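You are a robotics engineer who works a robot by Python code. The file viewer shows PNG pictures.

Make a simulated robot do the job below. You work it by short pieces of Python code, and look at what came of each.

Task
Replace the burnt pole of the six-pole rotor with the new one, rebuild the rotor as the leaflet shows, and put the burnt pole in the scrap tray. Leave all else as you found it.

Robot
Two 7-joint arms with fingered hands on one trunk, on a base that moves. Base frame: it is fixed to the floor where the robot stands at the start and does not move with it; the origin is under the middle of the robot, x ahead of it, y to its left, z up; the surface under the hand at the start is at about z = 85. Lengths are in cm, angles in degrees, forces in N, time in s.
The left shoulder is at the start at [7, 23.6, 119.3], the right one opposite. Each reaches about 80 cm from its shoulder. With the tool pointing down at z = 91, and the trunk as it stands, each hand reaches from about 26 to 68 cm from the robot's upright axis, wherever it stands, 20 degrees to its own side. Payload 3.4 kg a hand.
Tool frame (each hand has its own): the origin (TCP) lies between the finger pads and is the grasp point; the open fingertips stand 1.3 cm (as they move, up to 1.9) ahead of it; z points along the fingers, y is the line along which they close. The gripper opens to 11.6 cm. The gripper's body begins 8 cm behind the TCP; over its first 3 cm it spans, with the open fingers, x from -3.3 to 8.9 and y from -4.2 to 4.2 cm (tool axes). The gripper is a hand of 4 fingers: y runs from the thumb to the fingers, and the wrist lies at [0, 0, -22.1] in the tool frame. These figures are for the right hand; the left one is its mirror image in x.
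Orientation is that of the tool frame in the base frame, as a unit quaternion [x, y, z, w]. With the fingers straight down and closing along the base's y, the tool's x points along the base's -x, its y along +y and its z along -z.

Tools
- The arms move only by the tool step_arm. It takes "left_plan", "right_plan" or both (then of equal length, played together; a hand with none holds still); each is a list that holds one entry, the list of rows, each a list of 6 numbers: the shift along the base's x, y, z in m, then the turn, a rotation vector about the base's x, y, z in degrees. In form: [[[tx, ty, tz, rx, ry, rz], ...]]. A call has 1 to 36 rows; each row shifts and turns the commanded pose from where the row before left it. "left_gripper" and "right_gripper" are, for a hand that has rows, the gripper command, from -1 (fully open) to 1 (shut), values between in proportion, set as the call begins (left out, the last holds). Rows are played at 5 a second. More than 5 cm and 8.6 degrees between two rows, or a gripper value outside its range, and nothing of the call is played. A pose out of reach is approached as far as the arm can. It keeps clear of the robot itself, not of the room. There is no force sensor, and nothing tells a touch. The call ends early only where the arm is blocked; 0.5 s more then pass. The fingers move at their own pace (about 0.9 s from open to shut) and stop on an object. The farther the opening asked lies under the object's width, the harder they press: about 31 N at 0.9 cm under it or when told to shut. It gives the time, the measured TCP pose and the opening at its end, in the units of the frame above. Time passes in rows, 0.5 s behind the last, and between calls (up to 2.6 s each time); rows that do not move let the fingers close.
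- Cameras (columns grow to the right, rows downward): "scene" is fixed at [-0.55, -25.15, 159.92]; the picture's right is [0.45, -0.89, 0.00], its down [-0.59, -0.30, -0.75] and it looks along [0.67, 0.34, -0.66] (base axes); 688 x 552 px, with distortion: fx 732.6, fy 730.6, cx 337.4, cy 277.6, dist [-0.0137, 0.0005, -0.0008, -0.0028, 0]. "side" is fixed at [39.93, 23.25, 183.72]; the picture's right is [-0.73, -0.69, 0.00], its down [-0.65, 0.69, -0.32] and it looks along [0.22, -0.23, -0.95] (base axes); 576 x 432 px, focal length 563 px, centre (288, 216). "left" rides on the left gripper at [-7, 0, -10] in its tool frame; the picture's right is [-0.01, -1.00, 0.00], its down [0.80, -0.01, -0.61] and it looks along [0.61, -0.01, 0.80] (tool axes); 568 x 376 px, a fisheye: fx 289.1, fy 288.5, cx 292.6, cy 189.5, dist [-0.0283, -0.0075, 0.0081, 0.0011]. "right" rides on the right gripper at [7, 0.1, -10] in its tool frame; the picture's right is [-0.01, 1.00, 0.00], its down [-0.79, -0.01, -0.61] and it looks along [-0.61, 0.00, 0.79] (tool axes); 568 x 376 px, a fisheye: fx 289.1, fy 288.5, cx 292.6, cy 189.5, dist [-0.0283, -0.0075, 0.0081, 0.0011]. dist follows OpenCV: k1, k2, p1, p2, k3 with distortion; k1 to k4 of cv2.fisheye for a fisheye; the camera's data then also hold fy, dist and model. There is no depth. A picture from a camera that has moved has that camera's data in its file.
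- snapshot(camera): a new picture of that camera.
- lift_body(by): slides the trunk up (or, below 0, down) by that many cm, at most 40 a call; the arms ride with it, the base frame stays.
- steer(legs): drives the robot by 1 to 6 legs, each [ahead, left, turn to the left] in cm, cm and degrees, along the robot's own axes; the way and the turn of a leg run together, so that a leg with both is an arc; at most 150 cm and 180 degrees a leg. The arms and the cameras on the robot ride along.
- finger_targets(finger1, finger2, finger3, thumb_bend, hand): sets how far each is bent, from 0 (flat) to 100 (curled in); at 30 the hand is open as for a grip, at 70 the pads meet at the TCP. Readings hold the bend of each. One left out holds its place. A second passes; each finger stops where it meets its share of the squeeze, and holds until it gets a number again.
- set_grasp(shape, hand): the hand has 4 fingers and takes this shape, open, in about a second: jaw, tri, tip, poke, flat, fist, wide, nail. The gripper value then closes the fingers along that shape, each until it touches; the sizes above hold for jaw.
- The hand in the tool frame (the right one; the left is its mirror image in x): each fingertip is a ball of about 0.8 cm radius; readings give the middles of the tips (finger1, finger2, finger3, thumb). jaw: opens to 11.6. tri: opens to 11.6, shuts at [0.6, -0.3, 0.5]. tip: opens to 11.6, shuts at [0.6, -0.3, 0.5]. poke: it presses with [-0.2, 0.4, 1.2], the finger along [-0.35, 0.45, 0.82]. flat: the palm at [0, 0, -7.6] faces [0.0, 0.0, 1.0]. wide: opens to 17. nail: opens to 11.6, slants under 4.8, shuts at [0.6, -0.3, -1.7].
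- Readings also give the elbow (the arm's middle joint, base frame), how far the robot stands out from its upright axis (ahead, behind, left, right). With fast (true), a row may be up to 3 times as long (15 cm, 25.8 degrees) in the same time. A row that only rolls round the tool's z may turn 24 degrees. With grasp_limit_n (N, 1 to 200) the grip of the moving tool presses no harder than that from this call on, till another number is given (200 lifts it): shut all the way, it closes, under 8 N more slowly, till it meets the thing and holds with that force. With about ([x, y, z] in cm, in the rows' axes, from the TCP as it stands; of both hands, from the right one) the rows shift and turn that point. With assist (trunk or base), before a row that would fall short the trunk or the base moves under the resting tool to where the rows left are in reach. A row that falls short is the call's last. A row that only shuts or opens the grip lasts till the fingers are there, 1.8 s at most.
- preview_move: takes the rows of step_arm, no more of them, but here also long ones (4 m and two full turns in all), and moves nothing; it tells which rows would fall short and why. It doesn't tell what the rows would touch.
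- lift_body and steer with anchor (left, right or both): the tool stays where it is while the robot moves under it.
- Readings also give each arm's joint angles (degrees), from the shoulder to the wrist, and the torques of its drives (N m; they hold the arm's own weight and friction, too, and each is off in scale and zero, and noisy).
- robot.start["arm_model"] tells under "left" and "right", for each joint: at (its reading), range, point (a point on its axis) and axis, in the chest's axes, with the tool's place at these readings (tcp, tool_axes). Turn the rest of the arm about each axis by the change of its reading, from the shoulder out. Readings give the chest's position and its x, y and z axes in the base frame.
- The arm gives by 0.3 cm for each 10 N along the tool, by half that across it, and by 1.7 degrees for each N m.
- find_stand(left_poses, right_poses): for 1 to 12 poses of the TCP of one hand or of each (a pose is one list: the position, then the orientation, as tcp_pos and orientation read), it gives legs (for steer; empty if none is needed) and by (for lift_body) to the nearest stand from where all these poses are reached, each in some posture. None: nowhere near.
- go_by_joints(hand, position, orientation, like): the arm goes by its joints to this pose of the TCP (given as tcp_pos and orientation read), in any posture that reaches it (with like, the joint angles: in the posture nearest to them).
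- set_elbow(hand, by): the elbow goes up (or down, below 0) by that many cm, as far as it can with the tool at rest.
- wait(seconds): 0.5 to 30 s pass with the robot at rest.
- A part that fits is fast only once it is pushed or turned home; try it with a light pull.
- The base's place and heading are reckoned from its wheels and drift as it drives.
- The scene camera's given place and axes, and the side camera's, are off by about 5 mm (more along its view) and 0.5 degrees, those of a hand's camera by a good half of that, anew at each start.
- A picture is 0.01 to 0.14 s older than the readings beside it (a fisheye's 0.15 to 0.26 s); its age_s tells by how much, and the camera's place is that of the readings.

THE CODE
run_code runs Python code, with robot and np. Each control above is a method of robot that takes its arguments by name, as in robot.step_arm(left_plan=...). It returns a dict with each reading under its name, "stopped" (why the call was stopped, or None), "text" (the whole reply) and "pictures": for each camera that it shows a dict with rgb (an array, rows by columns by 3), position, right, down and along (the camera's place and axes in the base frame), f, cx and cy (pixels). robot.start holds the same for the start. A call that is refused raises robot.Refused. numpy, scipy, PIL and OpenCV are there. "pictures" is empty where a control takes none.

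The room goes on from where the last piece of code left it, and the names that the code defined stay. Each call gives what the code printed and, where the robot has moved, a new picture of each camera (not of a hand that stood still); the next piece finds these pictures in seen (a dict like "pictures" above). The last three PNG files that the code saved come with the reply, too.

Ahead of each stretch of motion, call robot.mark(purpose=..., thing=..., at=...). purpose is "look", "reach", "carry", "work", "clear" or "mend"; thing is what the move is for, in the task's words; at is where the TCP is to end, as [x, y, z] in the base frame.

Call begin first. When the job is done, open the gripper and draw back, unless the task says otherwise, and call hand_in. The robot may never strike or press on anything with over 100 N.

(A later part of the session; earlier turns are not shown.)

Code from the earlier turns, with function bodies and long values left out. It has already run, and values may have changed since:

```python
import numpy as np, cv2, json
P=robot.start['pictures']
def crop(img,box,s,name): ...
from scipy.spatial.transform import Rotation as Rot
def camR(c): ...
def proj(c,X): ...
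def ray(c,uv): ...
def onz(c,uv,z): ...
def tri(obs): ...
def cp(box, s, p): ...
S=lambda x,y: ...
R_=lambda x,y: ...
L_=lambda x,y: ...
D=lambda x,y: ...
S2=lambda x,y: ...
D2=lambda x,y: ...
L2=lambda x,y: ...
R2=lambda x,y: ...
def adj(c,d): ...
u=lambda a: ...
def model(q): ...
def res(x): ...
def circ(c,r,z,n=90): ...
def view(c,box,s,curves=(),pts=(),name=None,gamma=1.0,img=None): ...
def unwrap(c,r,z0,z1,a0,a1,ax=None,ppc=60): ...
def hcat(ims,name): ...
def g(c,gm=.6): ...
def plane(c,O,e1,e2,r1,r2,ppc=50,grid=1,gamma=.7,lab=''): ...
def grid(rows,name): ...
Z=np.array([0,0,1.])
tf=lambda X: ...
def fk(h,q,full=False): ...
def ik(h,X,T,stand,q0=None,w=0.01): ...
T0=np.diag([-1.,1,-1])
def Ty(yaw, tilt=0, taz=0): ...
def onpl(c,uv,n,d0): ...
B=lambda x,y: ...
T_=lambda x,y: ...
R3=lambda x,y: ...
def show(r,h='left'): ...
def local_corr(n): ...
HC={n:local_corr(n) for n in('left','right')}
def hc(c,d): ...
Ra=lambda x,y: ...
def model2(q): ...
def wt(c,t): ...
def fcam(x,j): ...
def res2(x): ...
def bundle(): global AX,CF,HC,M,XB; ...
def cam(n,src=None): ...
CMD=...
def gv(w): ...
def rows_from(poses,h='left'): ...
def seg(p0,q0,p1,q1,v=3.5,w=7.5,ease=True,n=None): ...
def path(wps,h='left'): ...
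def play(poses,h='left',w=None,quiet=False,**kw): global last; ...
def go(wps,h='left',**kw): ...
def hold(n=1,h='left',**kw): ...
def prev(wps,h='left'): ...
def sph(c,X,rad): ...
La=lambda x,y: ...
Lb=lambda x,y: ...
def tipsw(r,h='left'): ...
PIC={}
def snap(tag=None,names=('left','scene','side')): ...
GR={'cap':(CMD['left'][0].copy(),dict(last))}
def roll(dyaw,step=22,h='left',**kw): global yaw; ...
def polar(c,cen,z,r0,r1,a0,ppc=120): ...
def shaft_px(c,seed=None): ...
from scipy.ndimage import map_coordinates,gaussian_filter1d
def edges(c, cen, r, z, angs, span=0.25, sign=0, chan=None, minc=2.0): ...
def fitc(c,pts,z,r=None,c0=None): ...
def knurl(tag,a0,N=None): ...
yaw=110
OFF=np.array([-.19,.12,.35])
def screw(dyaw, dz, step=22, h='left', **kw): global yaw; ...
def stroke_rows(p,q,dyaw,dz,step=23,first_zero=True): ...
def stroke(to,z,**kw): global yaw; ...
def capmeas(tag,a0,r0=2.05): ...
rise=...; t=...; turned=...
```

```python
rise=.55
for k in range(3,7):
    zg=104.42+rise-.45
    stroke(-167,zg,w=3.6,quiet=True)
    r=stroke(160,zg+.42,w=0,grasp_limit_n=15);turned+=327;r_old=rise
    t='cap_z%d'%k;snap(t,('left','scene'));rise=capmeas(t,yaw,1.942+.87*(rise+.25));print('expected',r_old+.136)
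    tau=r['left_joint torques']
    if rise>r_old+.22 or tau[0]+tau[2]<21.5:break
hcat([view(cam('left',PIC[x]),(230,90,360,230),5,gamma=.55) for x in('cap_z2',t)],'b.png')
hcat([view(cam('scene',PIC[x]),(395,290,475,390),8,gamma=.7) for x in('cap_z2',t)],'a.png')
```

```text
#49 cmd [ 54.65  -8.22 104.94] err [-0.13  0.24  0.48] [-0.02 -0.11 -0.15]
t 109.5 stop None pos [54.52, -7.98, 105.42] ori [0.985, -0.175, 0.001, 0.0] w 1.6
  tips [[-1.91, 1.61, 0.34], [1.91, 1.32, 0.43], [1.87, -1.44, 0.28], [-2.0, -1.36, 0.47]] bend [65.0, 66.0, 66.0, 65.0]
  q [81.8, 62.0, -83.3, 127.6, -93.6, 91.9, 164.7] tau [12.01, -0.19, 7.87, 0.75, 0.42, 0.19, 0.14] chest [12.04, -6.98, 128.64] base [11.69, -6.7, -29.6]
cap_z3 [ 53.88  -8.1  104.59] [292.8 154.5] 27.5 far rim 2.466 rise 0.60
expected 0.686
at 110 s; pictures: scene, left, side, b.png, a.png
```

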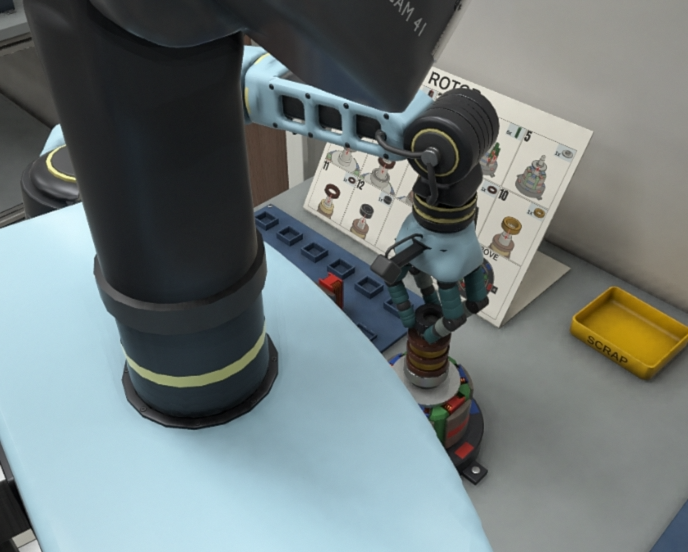

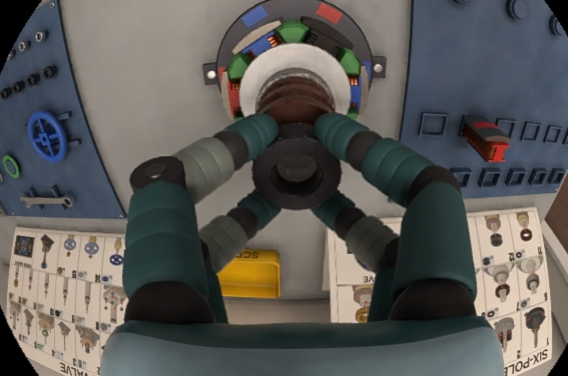

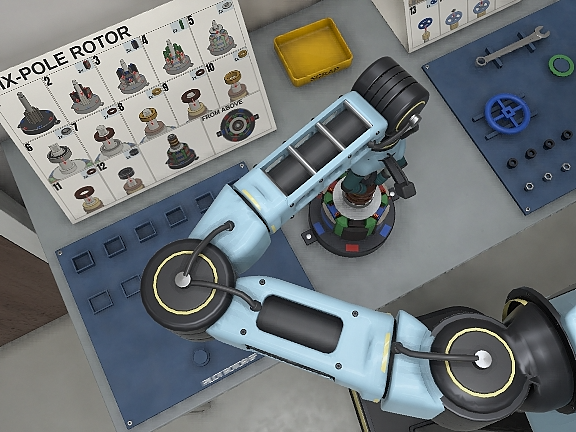

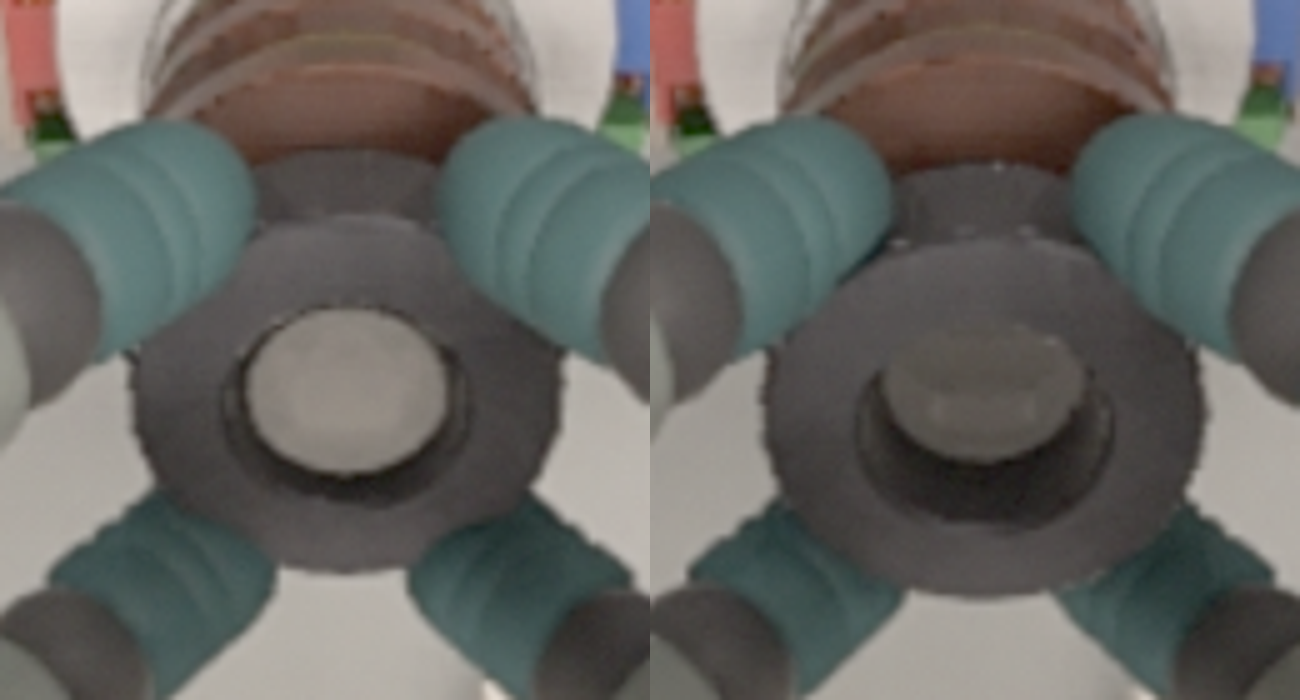

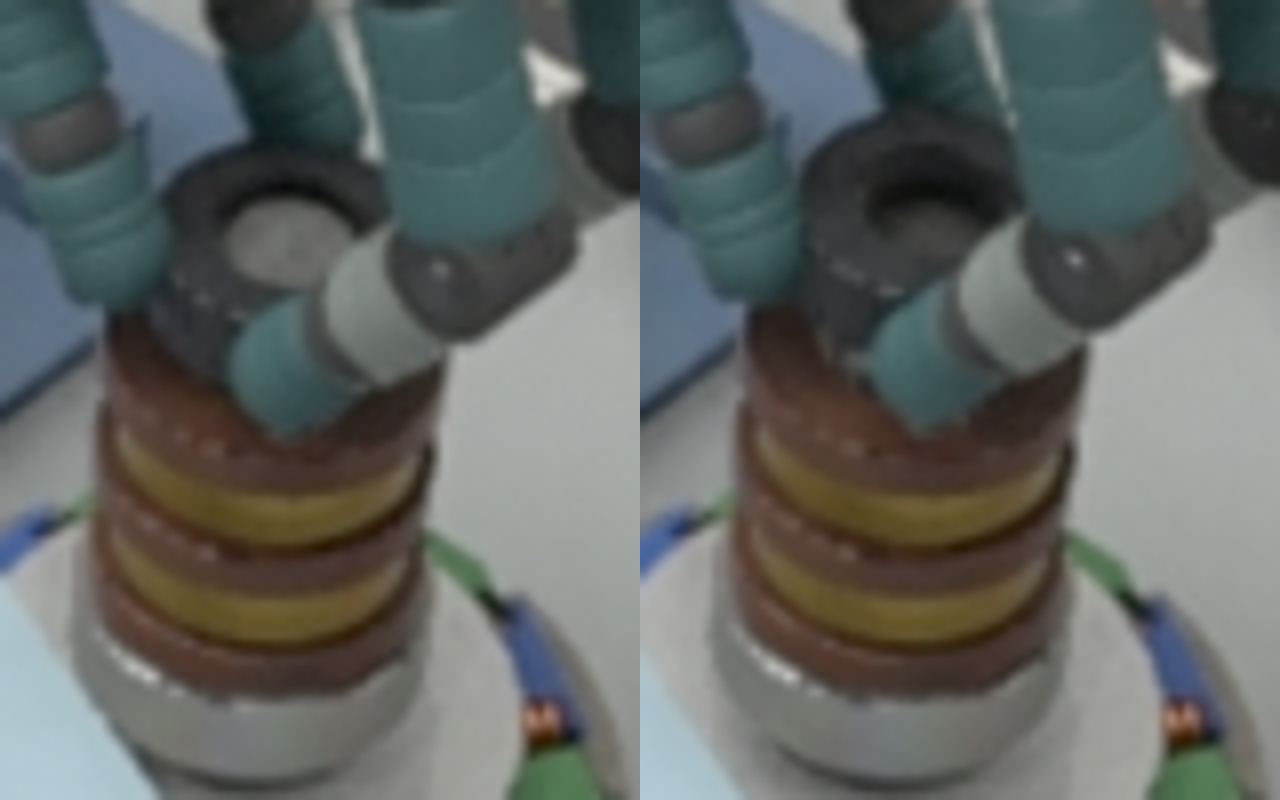

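```python
MO=np.array([XB[8],XB[9],0]);me=u(XB[10]);mf=u(XB[10]-90)
mat=lambda e,f,z=0:MO+e*me+f*mf+z*Z
def samp(c,X):
    p=proj(c,X.reshape(-1,3));return map_coordinates(c['rgb'].astype(float).mean(2),[p[:,1],p[:,0]],order=1)
E,F=np.meshgrid(np.arange(6,21,.05),np.arange(-.5,2,.05));cs=[fcam(XB,j) for j in range(3)]
for z in np.arange(85.2,85.9,.1):
    X=MO+E[...,None]*me+F[...,None]*mf+z*Z;v=[samp(c,X) for c in cs]
    print(round(z,1),np.corrcoef(v)[[0,0,1],[1,2,2]].round(3))
GR['cap_free']=(CMD['left'][0].copy(),dict(last))
SP={'nut':mat(26,10.7),'brass2':mat(19.3,10.7),'brass1':mat(12.6,10.7),'bearing':mat(5.3,10.7)};print(SP)
def smooth(pts,T1=None,v=4.5,rad=3.,n=None,h='left',ramp=2):
    # polyline from the commanded pose with rounded corners, eased ends; turn spread over the middle
    p,q=CMD[h];Pn=[p]+[np.array(x,float) for x in pts];C=[Pn[0]]
    for i in range(1,len(Pn)-1):
        a,b,c=Pn[i-1],Pn[i],Pn[i+1];rr=rad[i-1] if np.ndim(rad) else rad
        r1=min(rr,np.linalg.norm(b-a)*(1 if i==1 else .5));r2=min(rr,np.linalg.norm(c-b)*(1 if i==len(Pn)-2 else .5))
        s=b+(a-b)/np.linalg.norm(a-b)*r1;e=b+(c-b)/np.linalg.norm(c-b)*r2
        C+=[(1-t)**2*s+2*t*(1-t)*b+t*t*e for t in np.linspace(0,1,12)]
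    C.append(Pn[-1]);C=np.array(C);L=np.r_[0,np.cumsum(np.linalg.norm(np.diff(C,axis=0),axis=1))]
    Q1=q if T1 is None else (T1 if isinstance(T1,Rot) else Rot.from_matrix(T1));rv=(Q1*q.inv()).as_rotvec()
    need=max(L[-1]/v,np.degrees(np.linalg.norm(rv))/8.2)
    if n is None:n=int(np.ceil(need+ramp))
    w=np.ones(n)
    for i in range(min(ramp,n//2)): w[i]=w[-1-i]=(i+1)/(ramp+1)
    s=np.cumsum(w)/w.sum()
    return [(np.array([np.interp(t*L[-1],L,C[:,k]) for k in range(3)]),Rot.from_rotvec(rv*t)*q) for t in s]
def then(ps,wps):
    sv=CMD['left'];CMD['left']=[ps[-1][0],ps[-1][1]] if ps else sv
    o=wps() if callable(wps) else path(wps);CMD['left']=sv;return ps+o
```

```text
85.2 [0.139 0.546 0.124]
85.3 [0.138 0.665 0.132]
85.4 [0.139 0.798 0.139]
85.5 [0.143 0.917 0.144]
85.6 [0.147 0.974 0.147]
85.7 [0.15  0.934 0.148]
85.8 [0.15  0.819 0.147]
85.9 [0.147 0.685 0.147]
{'nut': array([63.55509082, 30.18283563,  0.        ]), 'brass2': array([61.44089636, 23.8251488 ,  0.        ]), 'brass1': array([59.32670189, 17.46746198,  0.        ]), 'bearing': array([57.02317657, 10.54043006,  0.        ])}
at 110 s; pictures: none, as the robot has not moved
```

```python
YR=131.69;TR=Ty(YR);ZM=85.61
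def C_(X): return np.array(X,float)-OFF
robot.mark(purpose='carry',thing='knurled nut',at=list((SP['nut']+87.3*Z).round(1)))
p=CMD['left'][0];s=C_(SP['nut'])
ps=path([(p+1.2*Z,None,dict(n=2,ease=False))])
ps=then(ps,lambda:smooth([[p[0],p[1],108.2],[p[0]+2.6,p[1]+11,106.5],s+93*Z,s+88.3*Z],TR,rad=[2,5,4]))
r=play(ps);yaw=YR
d=snap('nut_over')
r=go([(s+87.35*Z,None,dict(n=3,ease=False))])
d=snap('nut_down')
hcat([view(cam('left',PIC[x]),(200,70,400,260),3.4,gamma=.6) for x in('nut_over','nut_down')],'b.png')
```

```text
#50 cmd [63.75 30.06 87.95] err [0.02 0.16 0.46] [-0.31  0.14  0.15]
t 114.0 stop None pos [63.77, 30.22, 88.41] ori [0.913, -0.408, 0.0, 0.003] w 1.6
  tips [[-1.91, 1.61, 0.34], [1.91, 1.32, 0.43], [1.9, -1.36, 0.41], [-1.92, -1.36, 0.4]] bend [65.0, 66.0, 66.0, 65.0]
  q [66.1, 102.6, -105.0, 94.4, -86.7, 51.4, 61.3] tau [4.68, 4.26, 6.88, 0.54, 0.32, 0.17, 0.07] chest [12.03, -6.81, 128.71] base [11.69, -6.7, -29.6]
#51 cmd [63.75 30.06 87.  ] err [-0.05  0.19  0.41] [-0.31  0.14  0.15]
t 115.3 stop None pos [63.7, 30.25, 87.41] ori [0.913, -0.408, 0.0, 0.003] w 1.6
  tips [[-1.91, 1.61, 0.34], [1.91, 1.32, 0.43], [1.9, -1.36, 0.41], [-1.92, -1.36, 0.4]] bend [65.0, 66.0, 67.0, 65.0]
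  q [65.4, 101.3, -106.0, 93.2, -86.2, 49.7, 61.1] tau [4.63, 3.2, 6.82, -0.44, 0.33, 0.27, 0.13] chest [12.02, -6.8, 128.71] base [11.69, -6.7, -29.6]
at 115 s; pictures: scene, left, side, b.png
```

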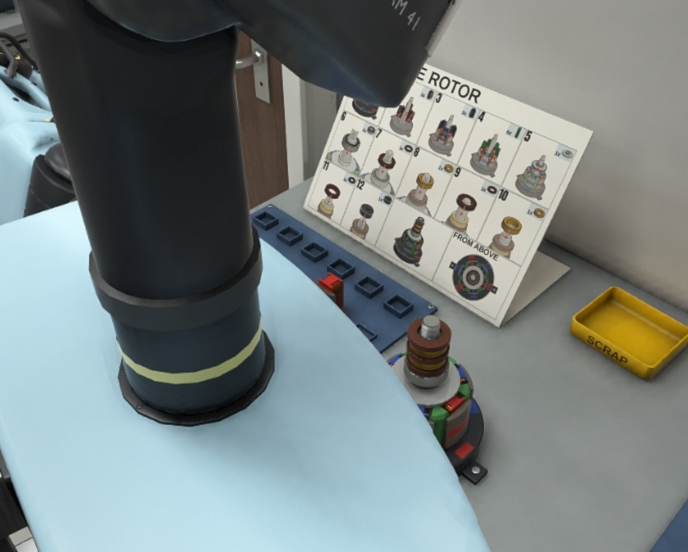

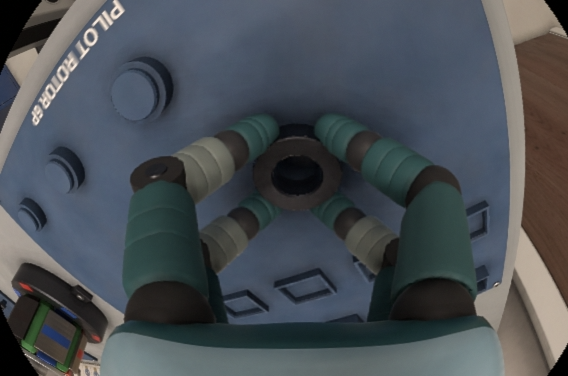

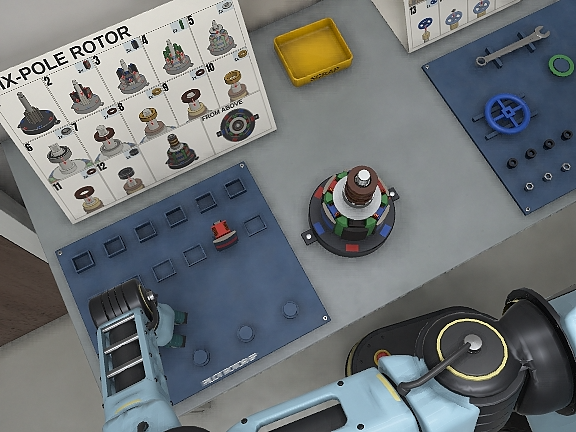

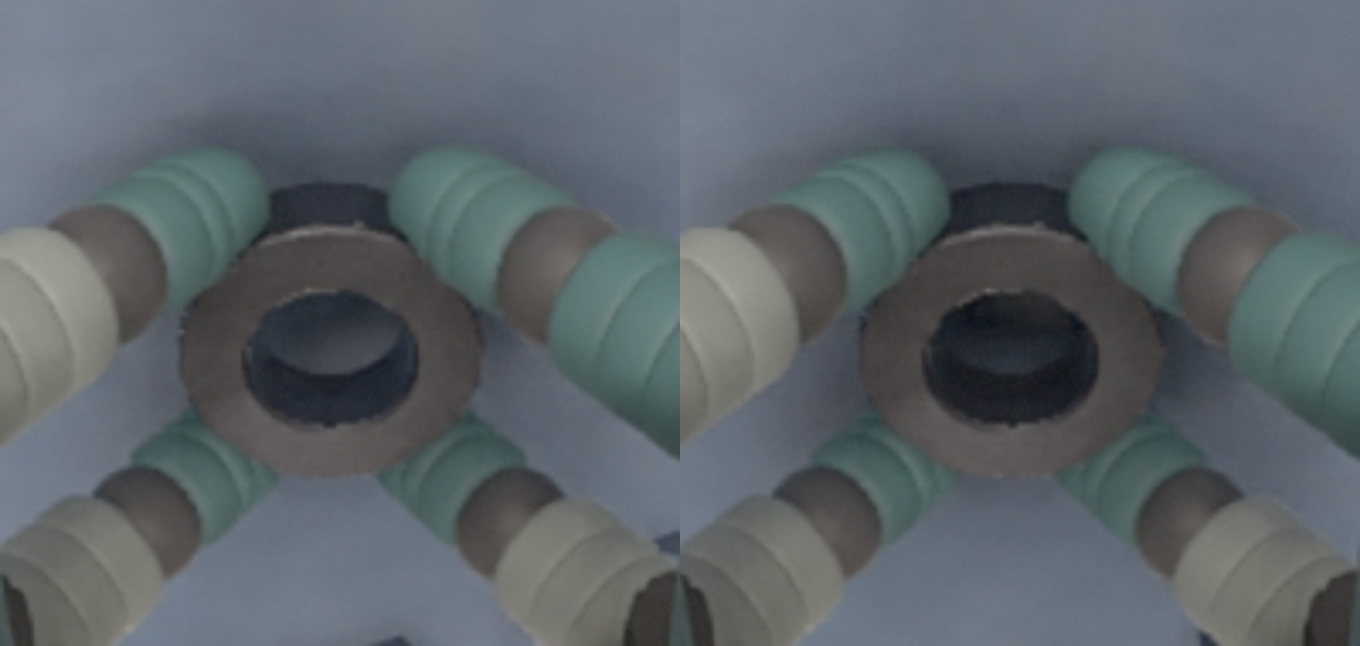

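```python
def jac(r,h='left'):
    q=np.array(r[h+'_joint angles']);X,T,pts=fk(h,q,True);J=np.zeros((6,7));Rc=np.array(r['chest axes']).T
    for i in range(7):
        d=q.copy();d[i]+=.01;X2,T2=fk(h,d);J[:3,i]=Rc@(X2-X)/100/np.radians(.01);J[3:,i]=Rc@Rot.from_matrix(T2@T.T).as_rotvec()/np.radians(.01)
    return J
def dF(r0,r1,h='left'):
    # change of the force that the hand exerts (N), from the drive torques
    J=jac(r1,h)[:3];W=1/np.array([.6,.5,.5,.6,.2,.15,.06]);dt=np.array(r1[h+'_joint torques'])-r0[h+'_joint torques']
    return np.linalg.lstsq(J.T*W[:,None],dt*W,rcond=None)[0].round(1)
r0=last
r=go([(s+86.98*Z,None,dict(n=2,ease=False))]);print(dF(r0,r))
d1=snap('nut_touch',('left',))
robot.mark(purpose='clear',thing='knurled nut',at=list((SP['nut']+87.3*Z).round(1)))
r=hold(1,w=4.9)
d=snap('nut_rel',('left','side'))
PL={'nut':(CMD['left'][0].copy(),dict(last))}
hcat([view(cam('left',PIC[x]),(200,70,400,260),3.4,gamma=.6) for x in('nut_touch','nut_rel')],'b.png')
```

```text
#52 cmd [63.75 30.06 86.63] err [-0.17  0.11  0.44] [-0.31  0.14  0.15]
t 116.3 stop None pos [63.58, 30.17, 87.07] ori [0.913, -0.408, 0.0, 0.003] w 1.61
  tips [[-1.91, 1.61, 0.34], [1.91, 1.32, 0.43], [1.9, -1.36, 0.41], [-1.92, -1.36, 0.4]] bend [65.0, 66.0, 67.0, 65.0]
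  q [65.1, 100.9, -106.2, 92.9, -86.1, 49.2, 61.2] tau [4.12, 3.29, 5.93, 0.87, 0.51, 0.11, 0.05] chest [11.98, -6.82, 128.71] base [11.69, -6.7, -29.6]
[-0.2 -0.8 -2.5]
#53 cmd [63.75 30.06 86.63] err [-0.08  0.12  0.37] [-0.31  0.14  0.15]
t 118.0 stop None pos [63.67, 30.18, 87.0] ori [0.913, -0.408, 0.0, 0.003] w 3.32
  tips [[-1.9, 1.45, 0.12], [1.98, 1.56, -0.02], [1.95, -1.68, 0.07], [-1.87, -1.99, 0.13]] bend [66.0, 67.0, 65.0, 58.0]
  q [65.0, 100.7, -106.4, 92.7, -86.1, 48.9, 61.2] tau [4.68, 3.82, 6.59, -0.26, 0.32, 0.14, 0.04] chest [12.02, -6.81, 128.7] base [11.69, -6.7, -29.6]
at 118 s; pictures: scene, left, side, b.png
```

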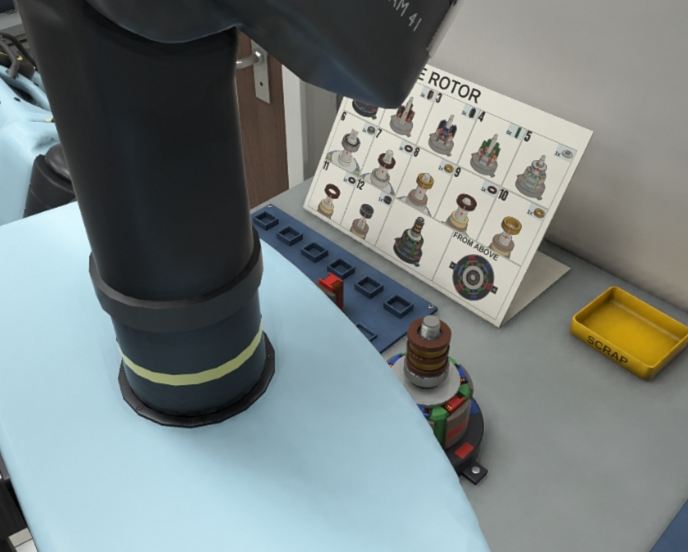

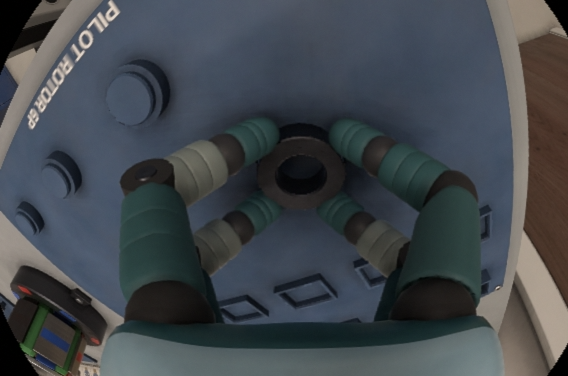

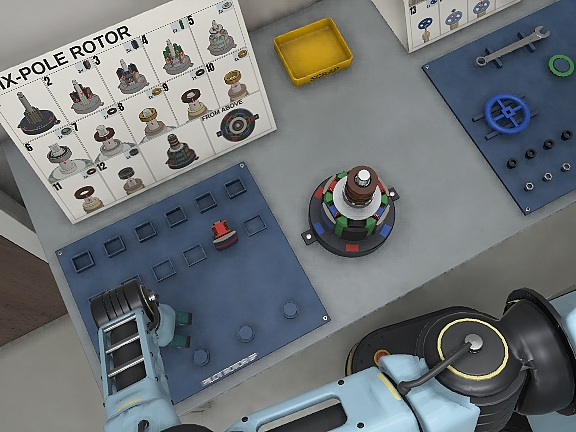

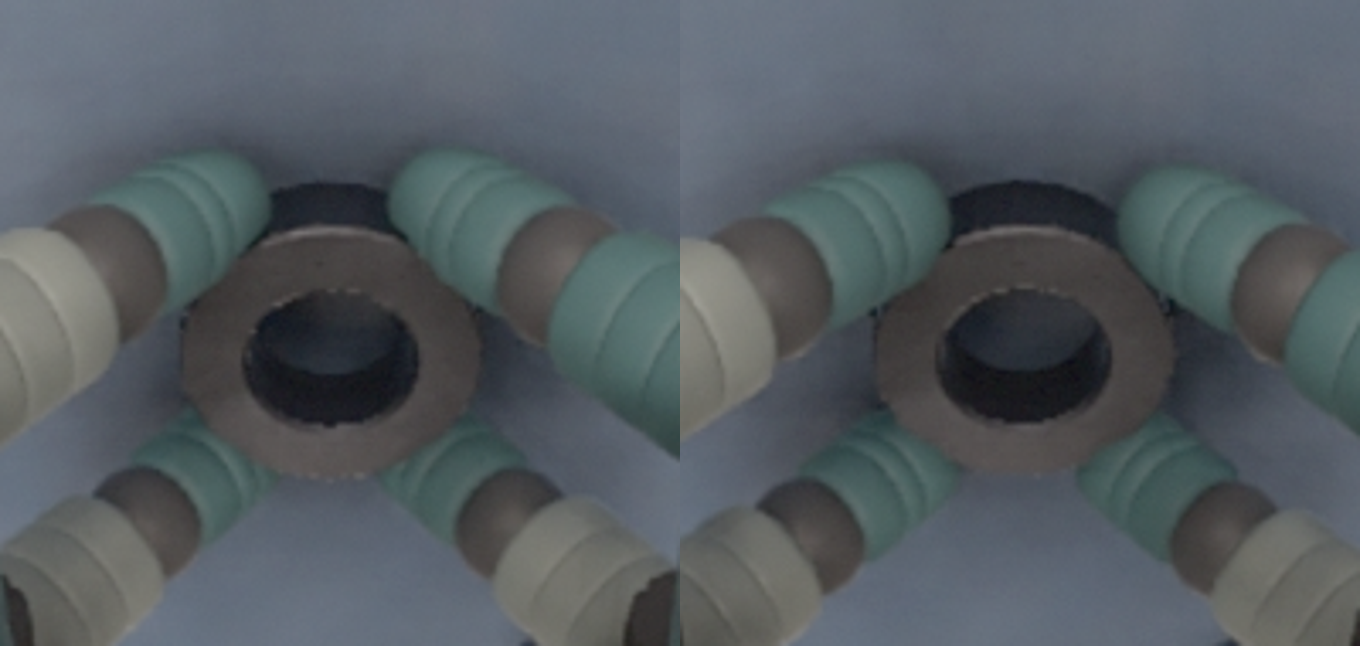

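```python
r=go([(CMD['left'][0]+.6*Z,None,dict(n=3,ease=False))])
d=snap('nut_rel2',('left','side'))
hcat([view(cam('left',PIC[x]),(200,70,400,260),3.4,gamma=.6) for x in('nut_rel','nut_rel2')],'b.png')
```

```text
#54 cmd [63.75 30.06 87.23] err [-0.06  0.13  0.36] [-0.31  0.14  0.15]
t 119.6 stop None pos [63.69, 30.19, 87.59] ori [0.913, -0.408, 0.0, 0.003] w 4.96
  tips [[-1.88, 3.23, 0.47], [1.95, 3.25, 0.46], [1.89, -3.27, 0.52], [-1.77, -3.31, 0.35]] bend [53.0, 53.0, 53.0, 52.0]
  q [65.2, 101.6, -105.5, 93.5, -86.2, 49.9, 61.1] tau [3.99, 3.78, 6.27, 0.36, 0.37, 0.11, 0.03] chest [12.02, -6.81, 128.71] base [11.69, -6.7, -29.6]
at 120 s; pictures: scene, left, side, b.png
```

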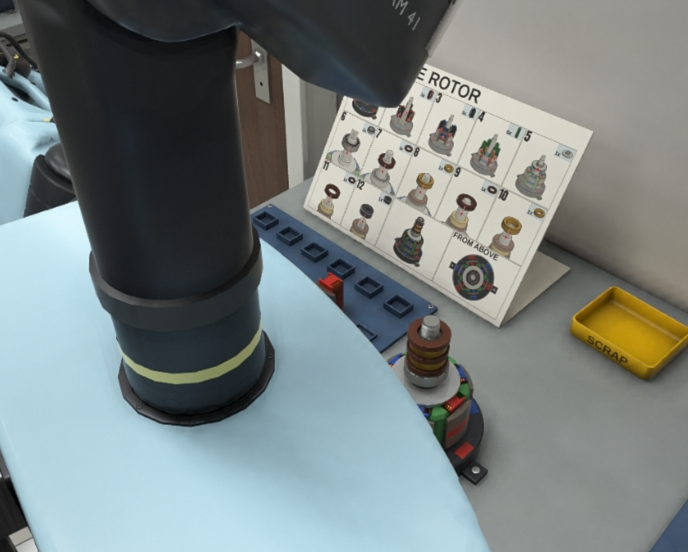

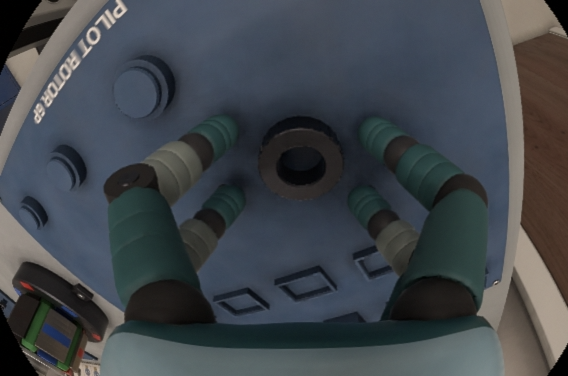

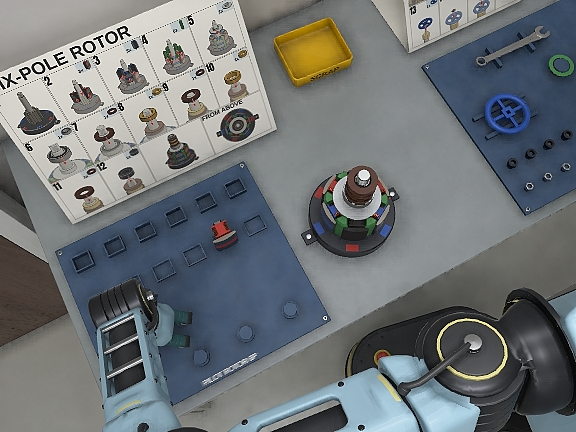

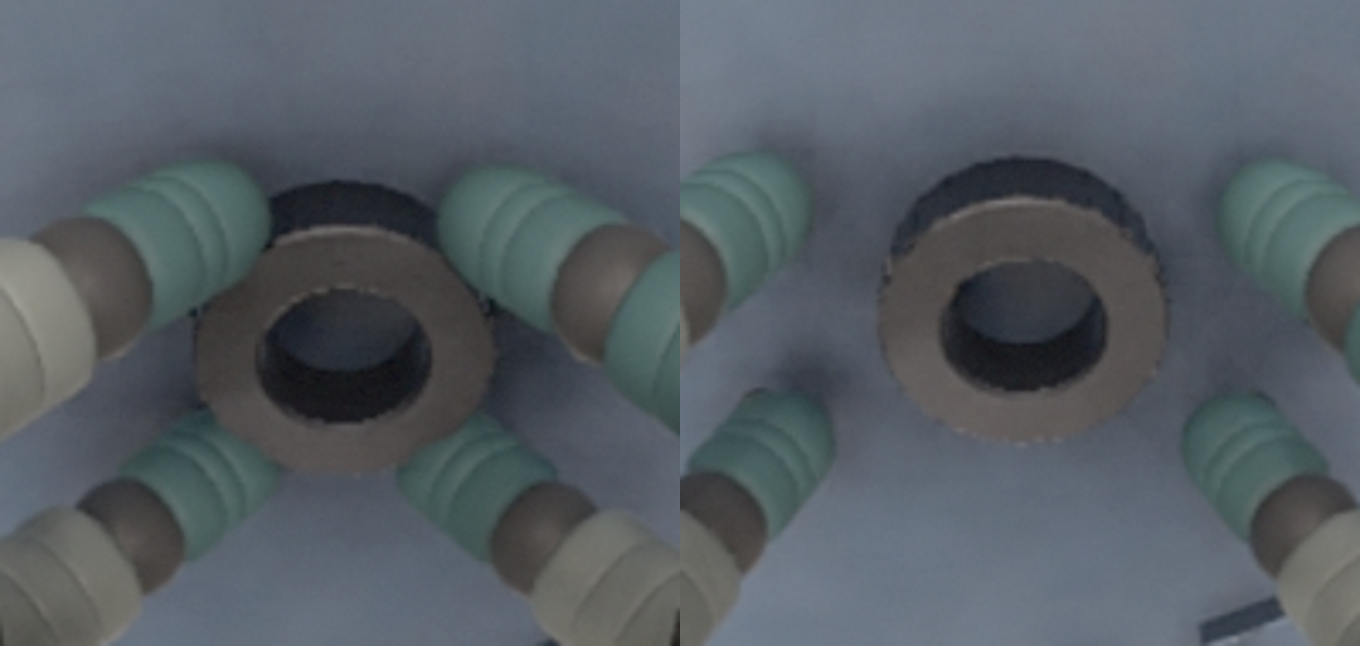

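```python
AXm=np.array([54.48,-8.10,0.])
def to_rotor(zg,w,xy=None,T=None,top=107.6):
    p=CMD['left'][0];a=C_(AXm) if xy is None else np.array([xy[0],xy[1],-OFF[2]])
    d=(p-a)*[1,1,0];d/=np.linalg.norm(d)
    pts=[p+3.5*Z,a+d*9+(top-1)*Z,a+(top+.6)*Z,a+105.6*Z]
    ps=smooth(pts,T,rad=[2.5,4,2])
    ps=then(ps,[(a+zg*Z,None,dict(v=2.2,ease=True))])
    return play(ps,w=w)
robot.mark(purpose='reach',thing='top brown washer',at=[54.5,-8.1,103.3])
r=to_rotor(103.3,4.9)
d0=snap('b3_pre')
print(shaft_px(cam('left',d0)),onz(cam('left',d0),shaft_px(cam('left',d0))[0],104.59))
hcat([view(cam('left',d0),(210,90,380,260),4,gamma=.6),view(cam('scene',d0),(395,290,475,390),7,gamma=.7)],'a.png')
```

```text
#55 cmd [ 54.67  -8.22 102.95] err [-0.09  0.12  0.46] [-0.21  0.09  0.15]
t 123.3 stop None pos [54.58, -8.1, 103.41] ori [0.913, -0.408, 0.0, 0.002] w 4.96
  tips [[-1.88, 3.23, 0.47], [1.95, 3.25, 0.46], [1.89, -3.27, 0.52], [-1.77, -3.31, 0.35]] bend [53.0, 53.0, 53.0, 52.0]
  q [77.6, 61.8, -84.1, 126.9, -97.7, 89.2, 136.3] tau [10.94, 0.73, 7.88, 1.86, 0.32, 0.05, 0.02] chest [12.01, -7.03, 129.22] base [11.69, -6.7, -29.6]
(array([297.92681326, 201.07417132]), np.float64(31.143060594649498)) [ 54.6813709   -8.36951218 104.59      ]
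at 123 s; pictures: scene, left, side, a.png
```

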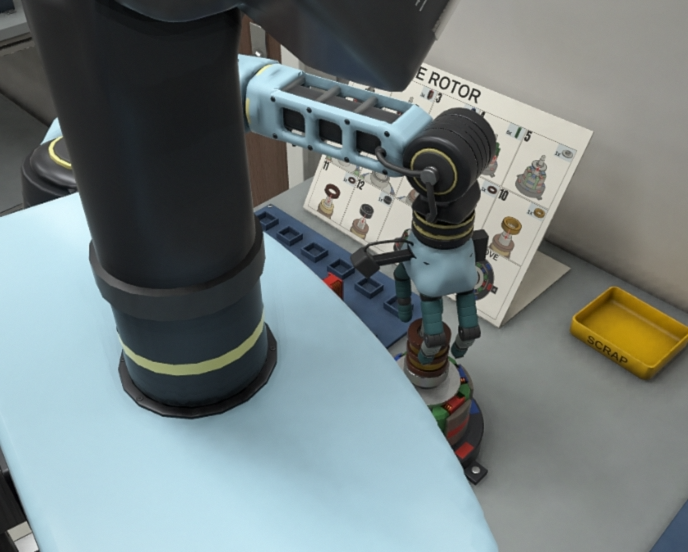

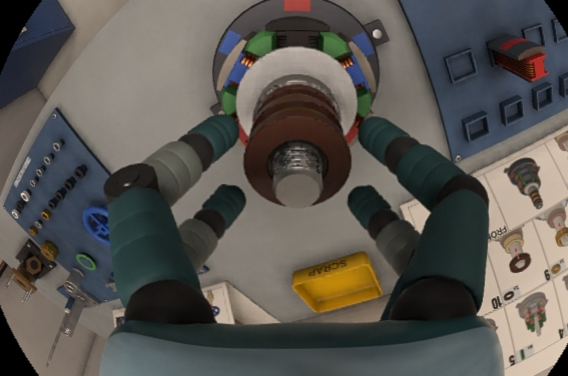

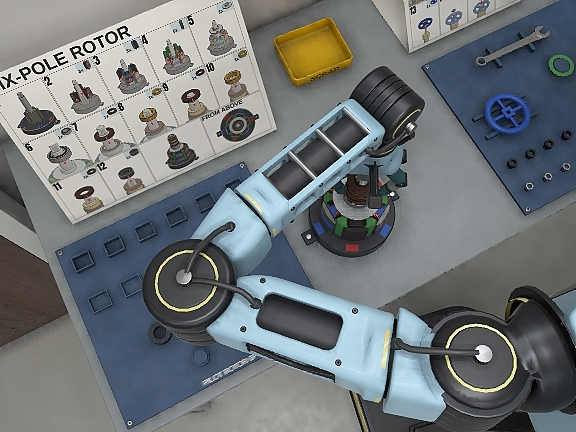

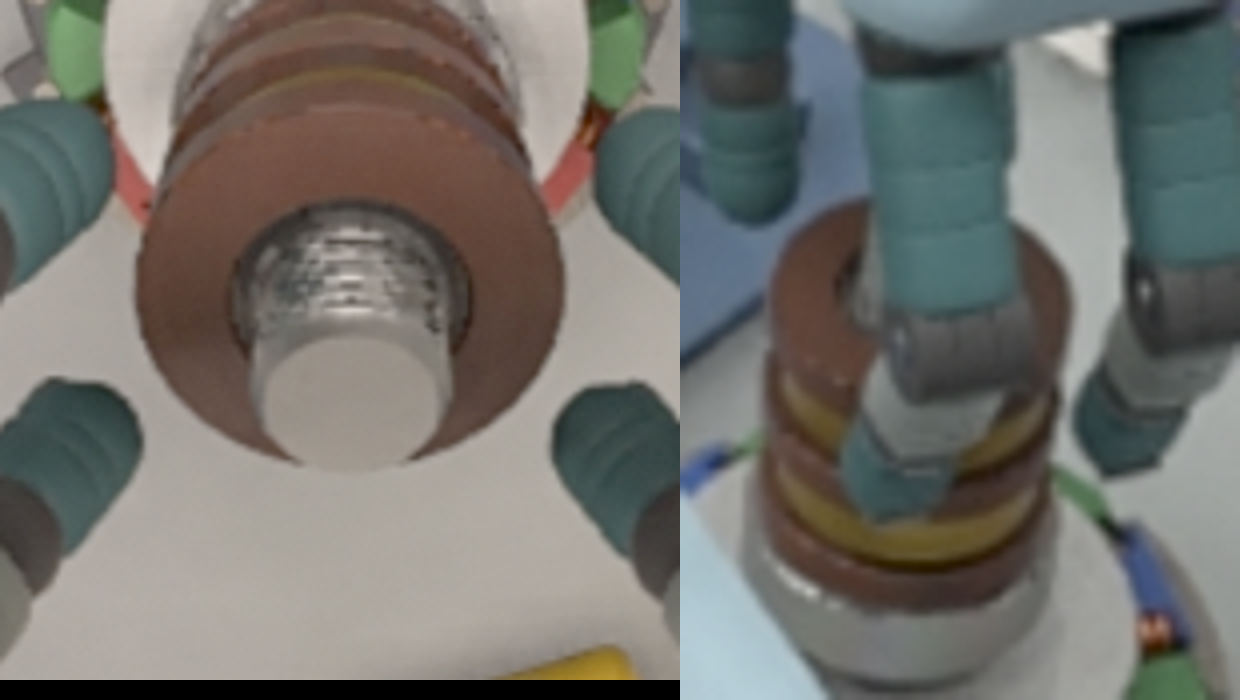

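```python
def toolcam(c,r):
    Rm=T0@Rot.from_quat(r['left_orientation']).as_matrix().T;c=dict(c);c['position']=Rm@(c['position']-np.array(r['left_tcp_pos']))
    for k in('right','down','along'):c[k]=Rm@c[k]
    return c
tc=toolcam(d0['left'],last);print(tc['position'].round(3),camR(tc).round(4))
print(toolcam(P['left'],robot.start)['position'].round(3),camR(toolcam(P['left'],robot.start)).round(4))
TC0={k:v for k,v in tc.items() if k!='rgb'}
def tcam(d):
    c=dict(TC0);c['rgb']=(d['left'] if 'left' in d else d)['rgb'];return hc(c,HC['left'])
r=hold(1,w=0,grasp_limit_n=6)
d1=snap('b3_grip');GR['b3']=(CMD['left'][0].copy(),dict(last))
robot.mark(purpose='carry',thing='top brown washer',at=list((SP['nut']+87.9*Z).round(1)))
r0=last
r=go([(CMD['left'][0]+1.0*Z,None,dict(n=3,ease=False))]);print(dF(r0,r))
d2=snap('b3_up')
hcat([view(cam('left',d1),(210,90,380,260),4,gamma=.6),view(cam('left',d2),(210,90,380,260),4,gamma=.6)],'a.png')
hcat([view(cam('scene',x),(395,290,475,390),7,gamma=.7) for x in(d1,d2)],'b.png')
```

```text
[7.008 0.19  9.921] [[ 0.0082 -1.      0.001 ]
 [-0.795  -0.0059  0.6066]
 [-0.6066 -0.0057 -0.7951]]
[ 7.1  -0.01 10.  ] [[ 0.0081 -1.     -0.002 ]
 [-0.7936 -0.0076  0.6084]
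 [-0.6084 -0.0034 -0.7937]]
#56 cmd [ 54.67  -8.22 102.95] err [-0.2   0.12  0.28] [-0.31  0.14  0.15]
t 125.1 stop None pos [54.47, -8.1, 103.23] ori [0.913, -0.408, 0.0, 0.003] w 3.01
  tips [[-1.91, 2.31, 0.58], [1.89, 2.03, 0.42], [1.85, -2.32, 0.38], [-1.8, -2.2, 0.37]] bend [59.0, 62.0, 60.0, 60.0]
  q [77.5, 62.1, -84.2, 127.0, -97.8, 89.0, 136.1] tau [11.18, 0.91, 7.25, 1.46, 0.15, 0.58, 0.09] chest [12.0, -7.06, 129.22] base [11.69, -6.7, -29.6]
#57 cmd [ 54.67  -8.22 103.95] err [-0.21  0.17  0.35] [-0.31  0.14  0.15]
t 126.0 stop None pos [54.46, -8.05, 104.3] ori [0.913, -0.408, 0.0, 0.003] w 3.0
  tips [[-1.91, 2.31, 0.58], [1.89, 2.03, 0.42], [1.85, -2.32, 0.38], [-1.79, -2.13, 0.42]] bend [59.0, 62.0, 60.0, 60.0]
  q [78.3, 62.2, -83.3, 127.3, -96.5, 90.1, 136.1] tau [12.04, 0.23, 7.58, 1.61, 0.43, 0.2, 0.1] chest [12.01, -7.05, 129.22] base [11.69, -6.7, -29.6]
[-1.1 -1.6  1.7]
at 126 s; pictures: scene, left, side, a.png, b.png
```

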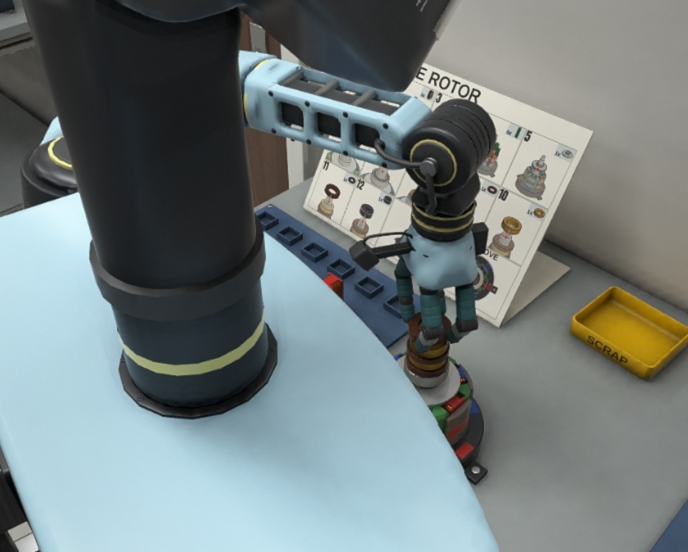

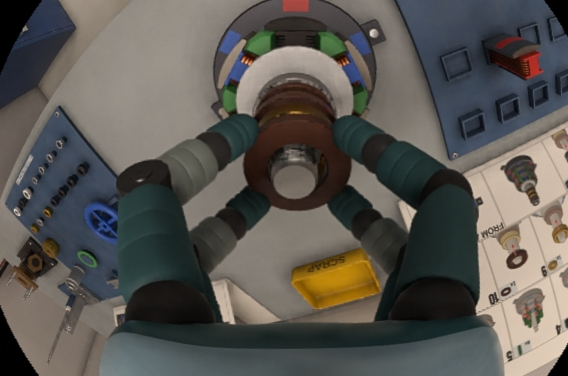

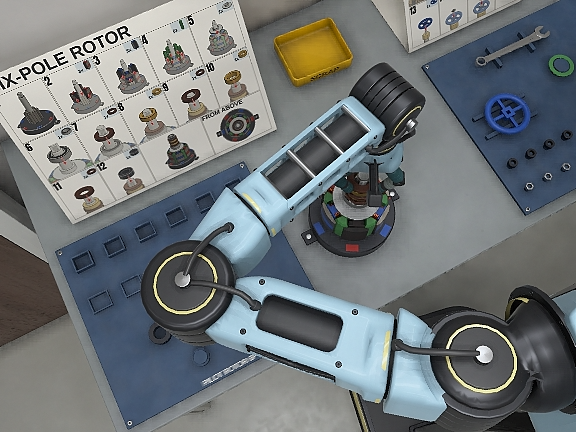

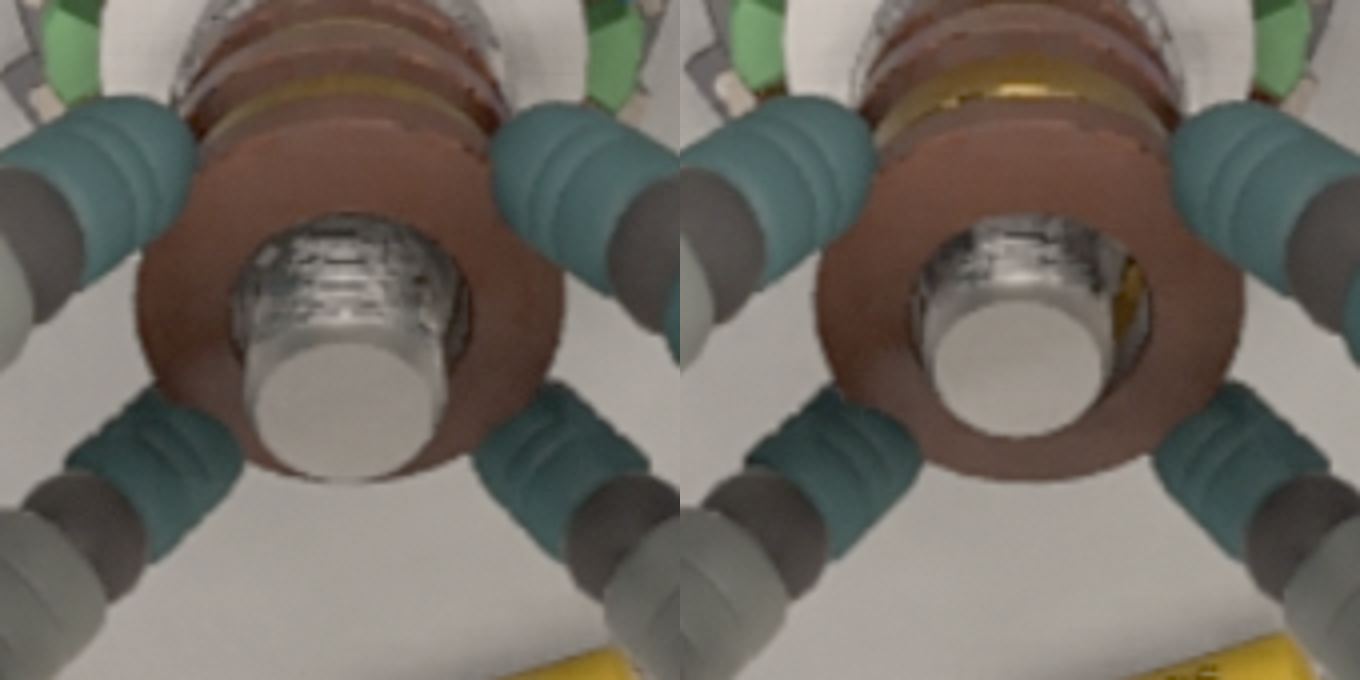

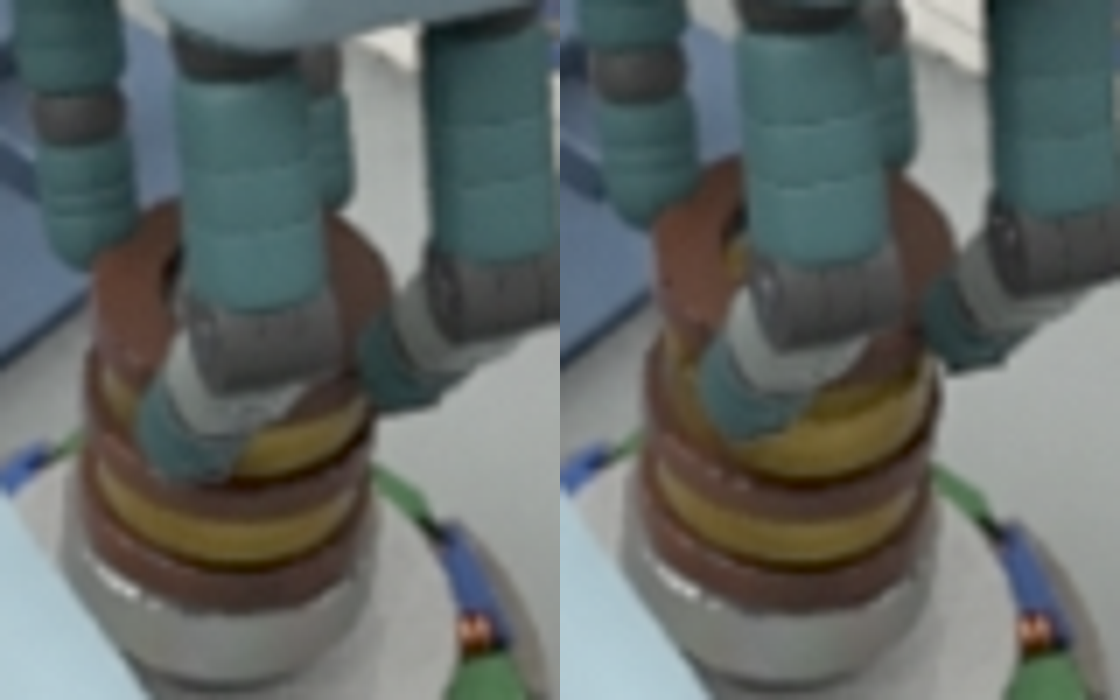

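```python
TC0['position']=np.array([7.0,0.0,10.0]);Rm=camR(tc)+camR(toolcam(P['left'],robot.start));U,_,Vt=np.linalg.svd(Rm);Rm=U@Vt
TC0['right'],TC0['down'],TC0['along']=Rm
def gradimg(c,sig=.7):
    a=np.log(c['rgb'].astype(np.float32)+12);a=cv2.GaussianBlur(a,(0,0),sig)
    return cv2.Sobel(a,cv2.CV_32F,1,0,ksize=3)/8,cv2.Sobel(a,cv2.CV_32F,0,1,ksize=3)/8
def escore(c,G,X,Tn):
    p=proj(c,X);t=proj(c,X+Tn*.01)-p;t/=np.linalg.norm(t,axis=1)[:,None];s=0
    for k in range(3):
        gx=map_coordinates(G[0][...,k],[p[:,1],p[:,0]],order=1);gy=map_coordinates(G[1][...,k],[p[:,1],p[:,0]],order=1)
        s=s+(gx*t[:,1]-gy*t[:,0])**2
    return np.sqrt(np.sqrt(s)+.004)
def arcs(cen,spec,a0):
    X=[];Tn=[]
    for rr,dz,rngs in spec:
        a=np.radians(a0+np.concatenate([np.arange(x,y+.1,3.) for x,y in rngs]))
        X.append(np.c_[cen[0]+rr*np.cos(a),cen[1]+rr*np.sin(a),np.full(len(a),cen[2]+dz)]);Tn.append(np.c_[-np.sin(a),np.cos(a),0*a])
    return np.vstack(X),np.vstack(Tn)
from scipy.optimize import minimize
def ringfit(c,cen,spec,a0=0,span=.35,fitz=False,fitr=False):
    G=gradimg(c);cen=np.array(cen,float)
    def f(x):
        cc=cen+[x[0],x[1],x[2] if fitz else 0];sp=[(s[0]+(x[3+i] if fitr else 0),s[1],s[2]) for i,s in enumerate(spec)]
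        return -escore(c,G,*arcs(cc,sp,a0)).mean()
    n=3+len(spec);gr=np.arange(-span,span+.01,.05)
    best=min(((f(np.r_[x,y,np.zeros(n-2)]),x,y) for x in gr for y in gr))
    x0=np.r_[best[1],best[2],np.zeros(n-2)]
    s=minimize(f,x0,method='Nelder-Mead',options=dict(initial_simplex=np.vstack([x0,x0+.03*np.eye(n)]),xatol=1e-3,fatol=1e-5))
    cc=cen+[s.x[0],s.x[1],s.x[2] if fitz else 0]
    return (cc,[round(sp[0]+s.x[3+i],3) for i,sp in enumerate(spec)]) if fitr else cc
c=cam('left',PIC['nut_rel2'])
NUTSPEC=[(1.86,0,[(95,265)]),(1.08,0,[(0,357)])]
cn,rr=ringfit(c,SP['nut']+[.15,.1,86.88],NUTSPEC,YR,fitr=True);print('nut',cn.round(2),rr)
ct=tcam(d2)
cb,rr=ringfit(ct,[0,0,-.35],[(2.36,0,[(75,105),(160,200),(255,285)]),(1.3,0,[(0,357)])],0,fitr=True);print('washer in hand',cb.round(2),rr)
hcat([view(c,(240,100,360,220),5,[circ(cn,1.86,cn[2]),circ(cn,1.08,cn[2])],gamma=.6),view(ct,(230,100,370,230),5,[circ(cb,rr[0],cb[2]),circ(cb,rr[1],cb[2])],gamma=.6)],'a.png')
def to_mat(xy,zdown,T=None,zlow=1.0,top=107.8,over=92.5,**kw):
    p=CMD['left'][0];s=C_(np.r_[xy[:2],0]);d=(s-p)*[1,1,0];L=np.linalg.norm(d);d/=L
    ps=[]
    if p[2]<104.3: ps=path([([p[0],p[1],104.6],None,dict(v=2.2,ease=False))])
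    ps=then(ps,lambda:smooth([[p[0],p[1],top],np.r_[p[:2]+d[:2]*9,top-1.5],s+over*Z,s+(zdown+zlow)*Z],T,rad=[1.6,4,3.5]))
    ps=then(ps,[(s+zdown*Z,None,dict(n=2,ease=False))])
    return play(ps,**kw)
RZ=lambda a:Rot.from_euler('z',a,degrees=True).as_matrix()
tgt=cn-RZ(YR)@(cb*[1,1,0])
r=to_mat(tgt,87.85)
snap('b3_down',('left',))
robot.mark(purpose='clear',thing='top brown washer',at=list((tgt*[1,1,0]+87.9*Z).round(1)))
r=hold(1,w=4.9)
snap('b3_rel',('left',));PL['b3']=(CMD['left'][0].copy(),dict(last))
hcat([view(cam('left',PIC[x]),(200,70,400,260),3.4,gamma=.6) for x in('b3_down','b3_rel')],'b.png')
```

```text
nut [63.74 30.15 86.88] [np.float64(1.871), np.float64(1.063)]
washer in hand [ 0.11 -0.08 -0.35] [np.float64(2.33), np.float64(1.331)]
#58 cmd [63.95 29.89 87.5 ] err [-0.11  0.3   0.65] [0.05 0.1  0.15]
t 129.8 stop None pos [63.84, 30.19, 88.15] ori [0.913, -0.408, -0.001, 0.0] w 3.03
  tips [[-1.83, 2.27, 0.4], [1.89, 2.03, 0.42], [1.85, -2.32, 0.38], [-1.93, -2.06, 0.46]] bend [60.0, 62.0, 60.0, 60.0]
  q [64.7, 101.9, -103.9, 93.7, -86.5, 51.3, 61.3] tau [2.42, 2.69, 4.98, 0.7, 0.32, 0.04, 0.18] chest [11.88, -6.75, 128.56] base [11.69, -6.7, -29.6]
#59 cmd [63.95 29.89 87.5 ] err [-0.19  0.24  0.47] [0.05 0.1  0.15]
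t 131.5 stop None pos [63.76, 30.13, 87.97] ori [0.913, -0.408, -0.001, 0.0] w 4.92
  tips [[-1.97, 3.26, 0.43], [1.92, 3.15, 0.28], [1.96, -3.15, 0.36], [-1.83, -3.21, 0.45]] bend [53.0, 53.0, 53.0, 53.0]
  q [64.6, 101.8, -104.0, 93.8, -86.6, 51.0, 61.5] tau [3.9, 4.04, 6.63, -0.26, 0.2, -0.06, 0.06] chest [11.96, -6.78, 128.5] base [11.69, -6.7, -29.6]
at 132 s; pictures: scene, left, side, a.png, b.png
```

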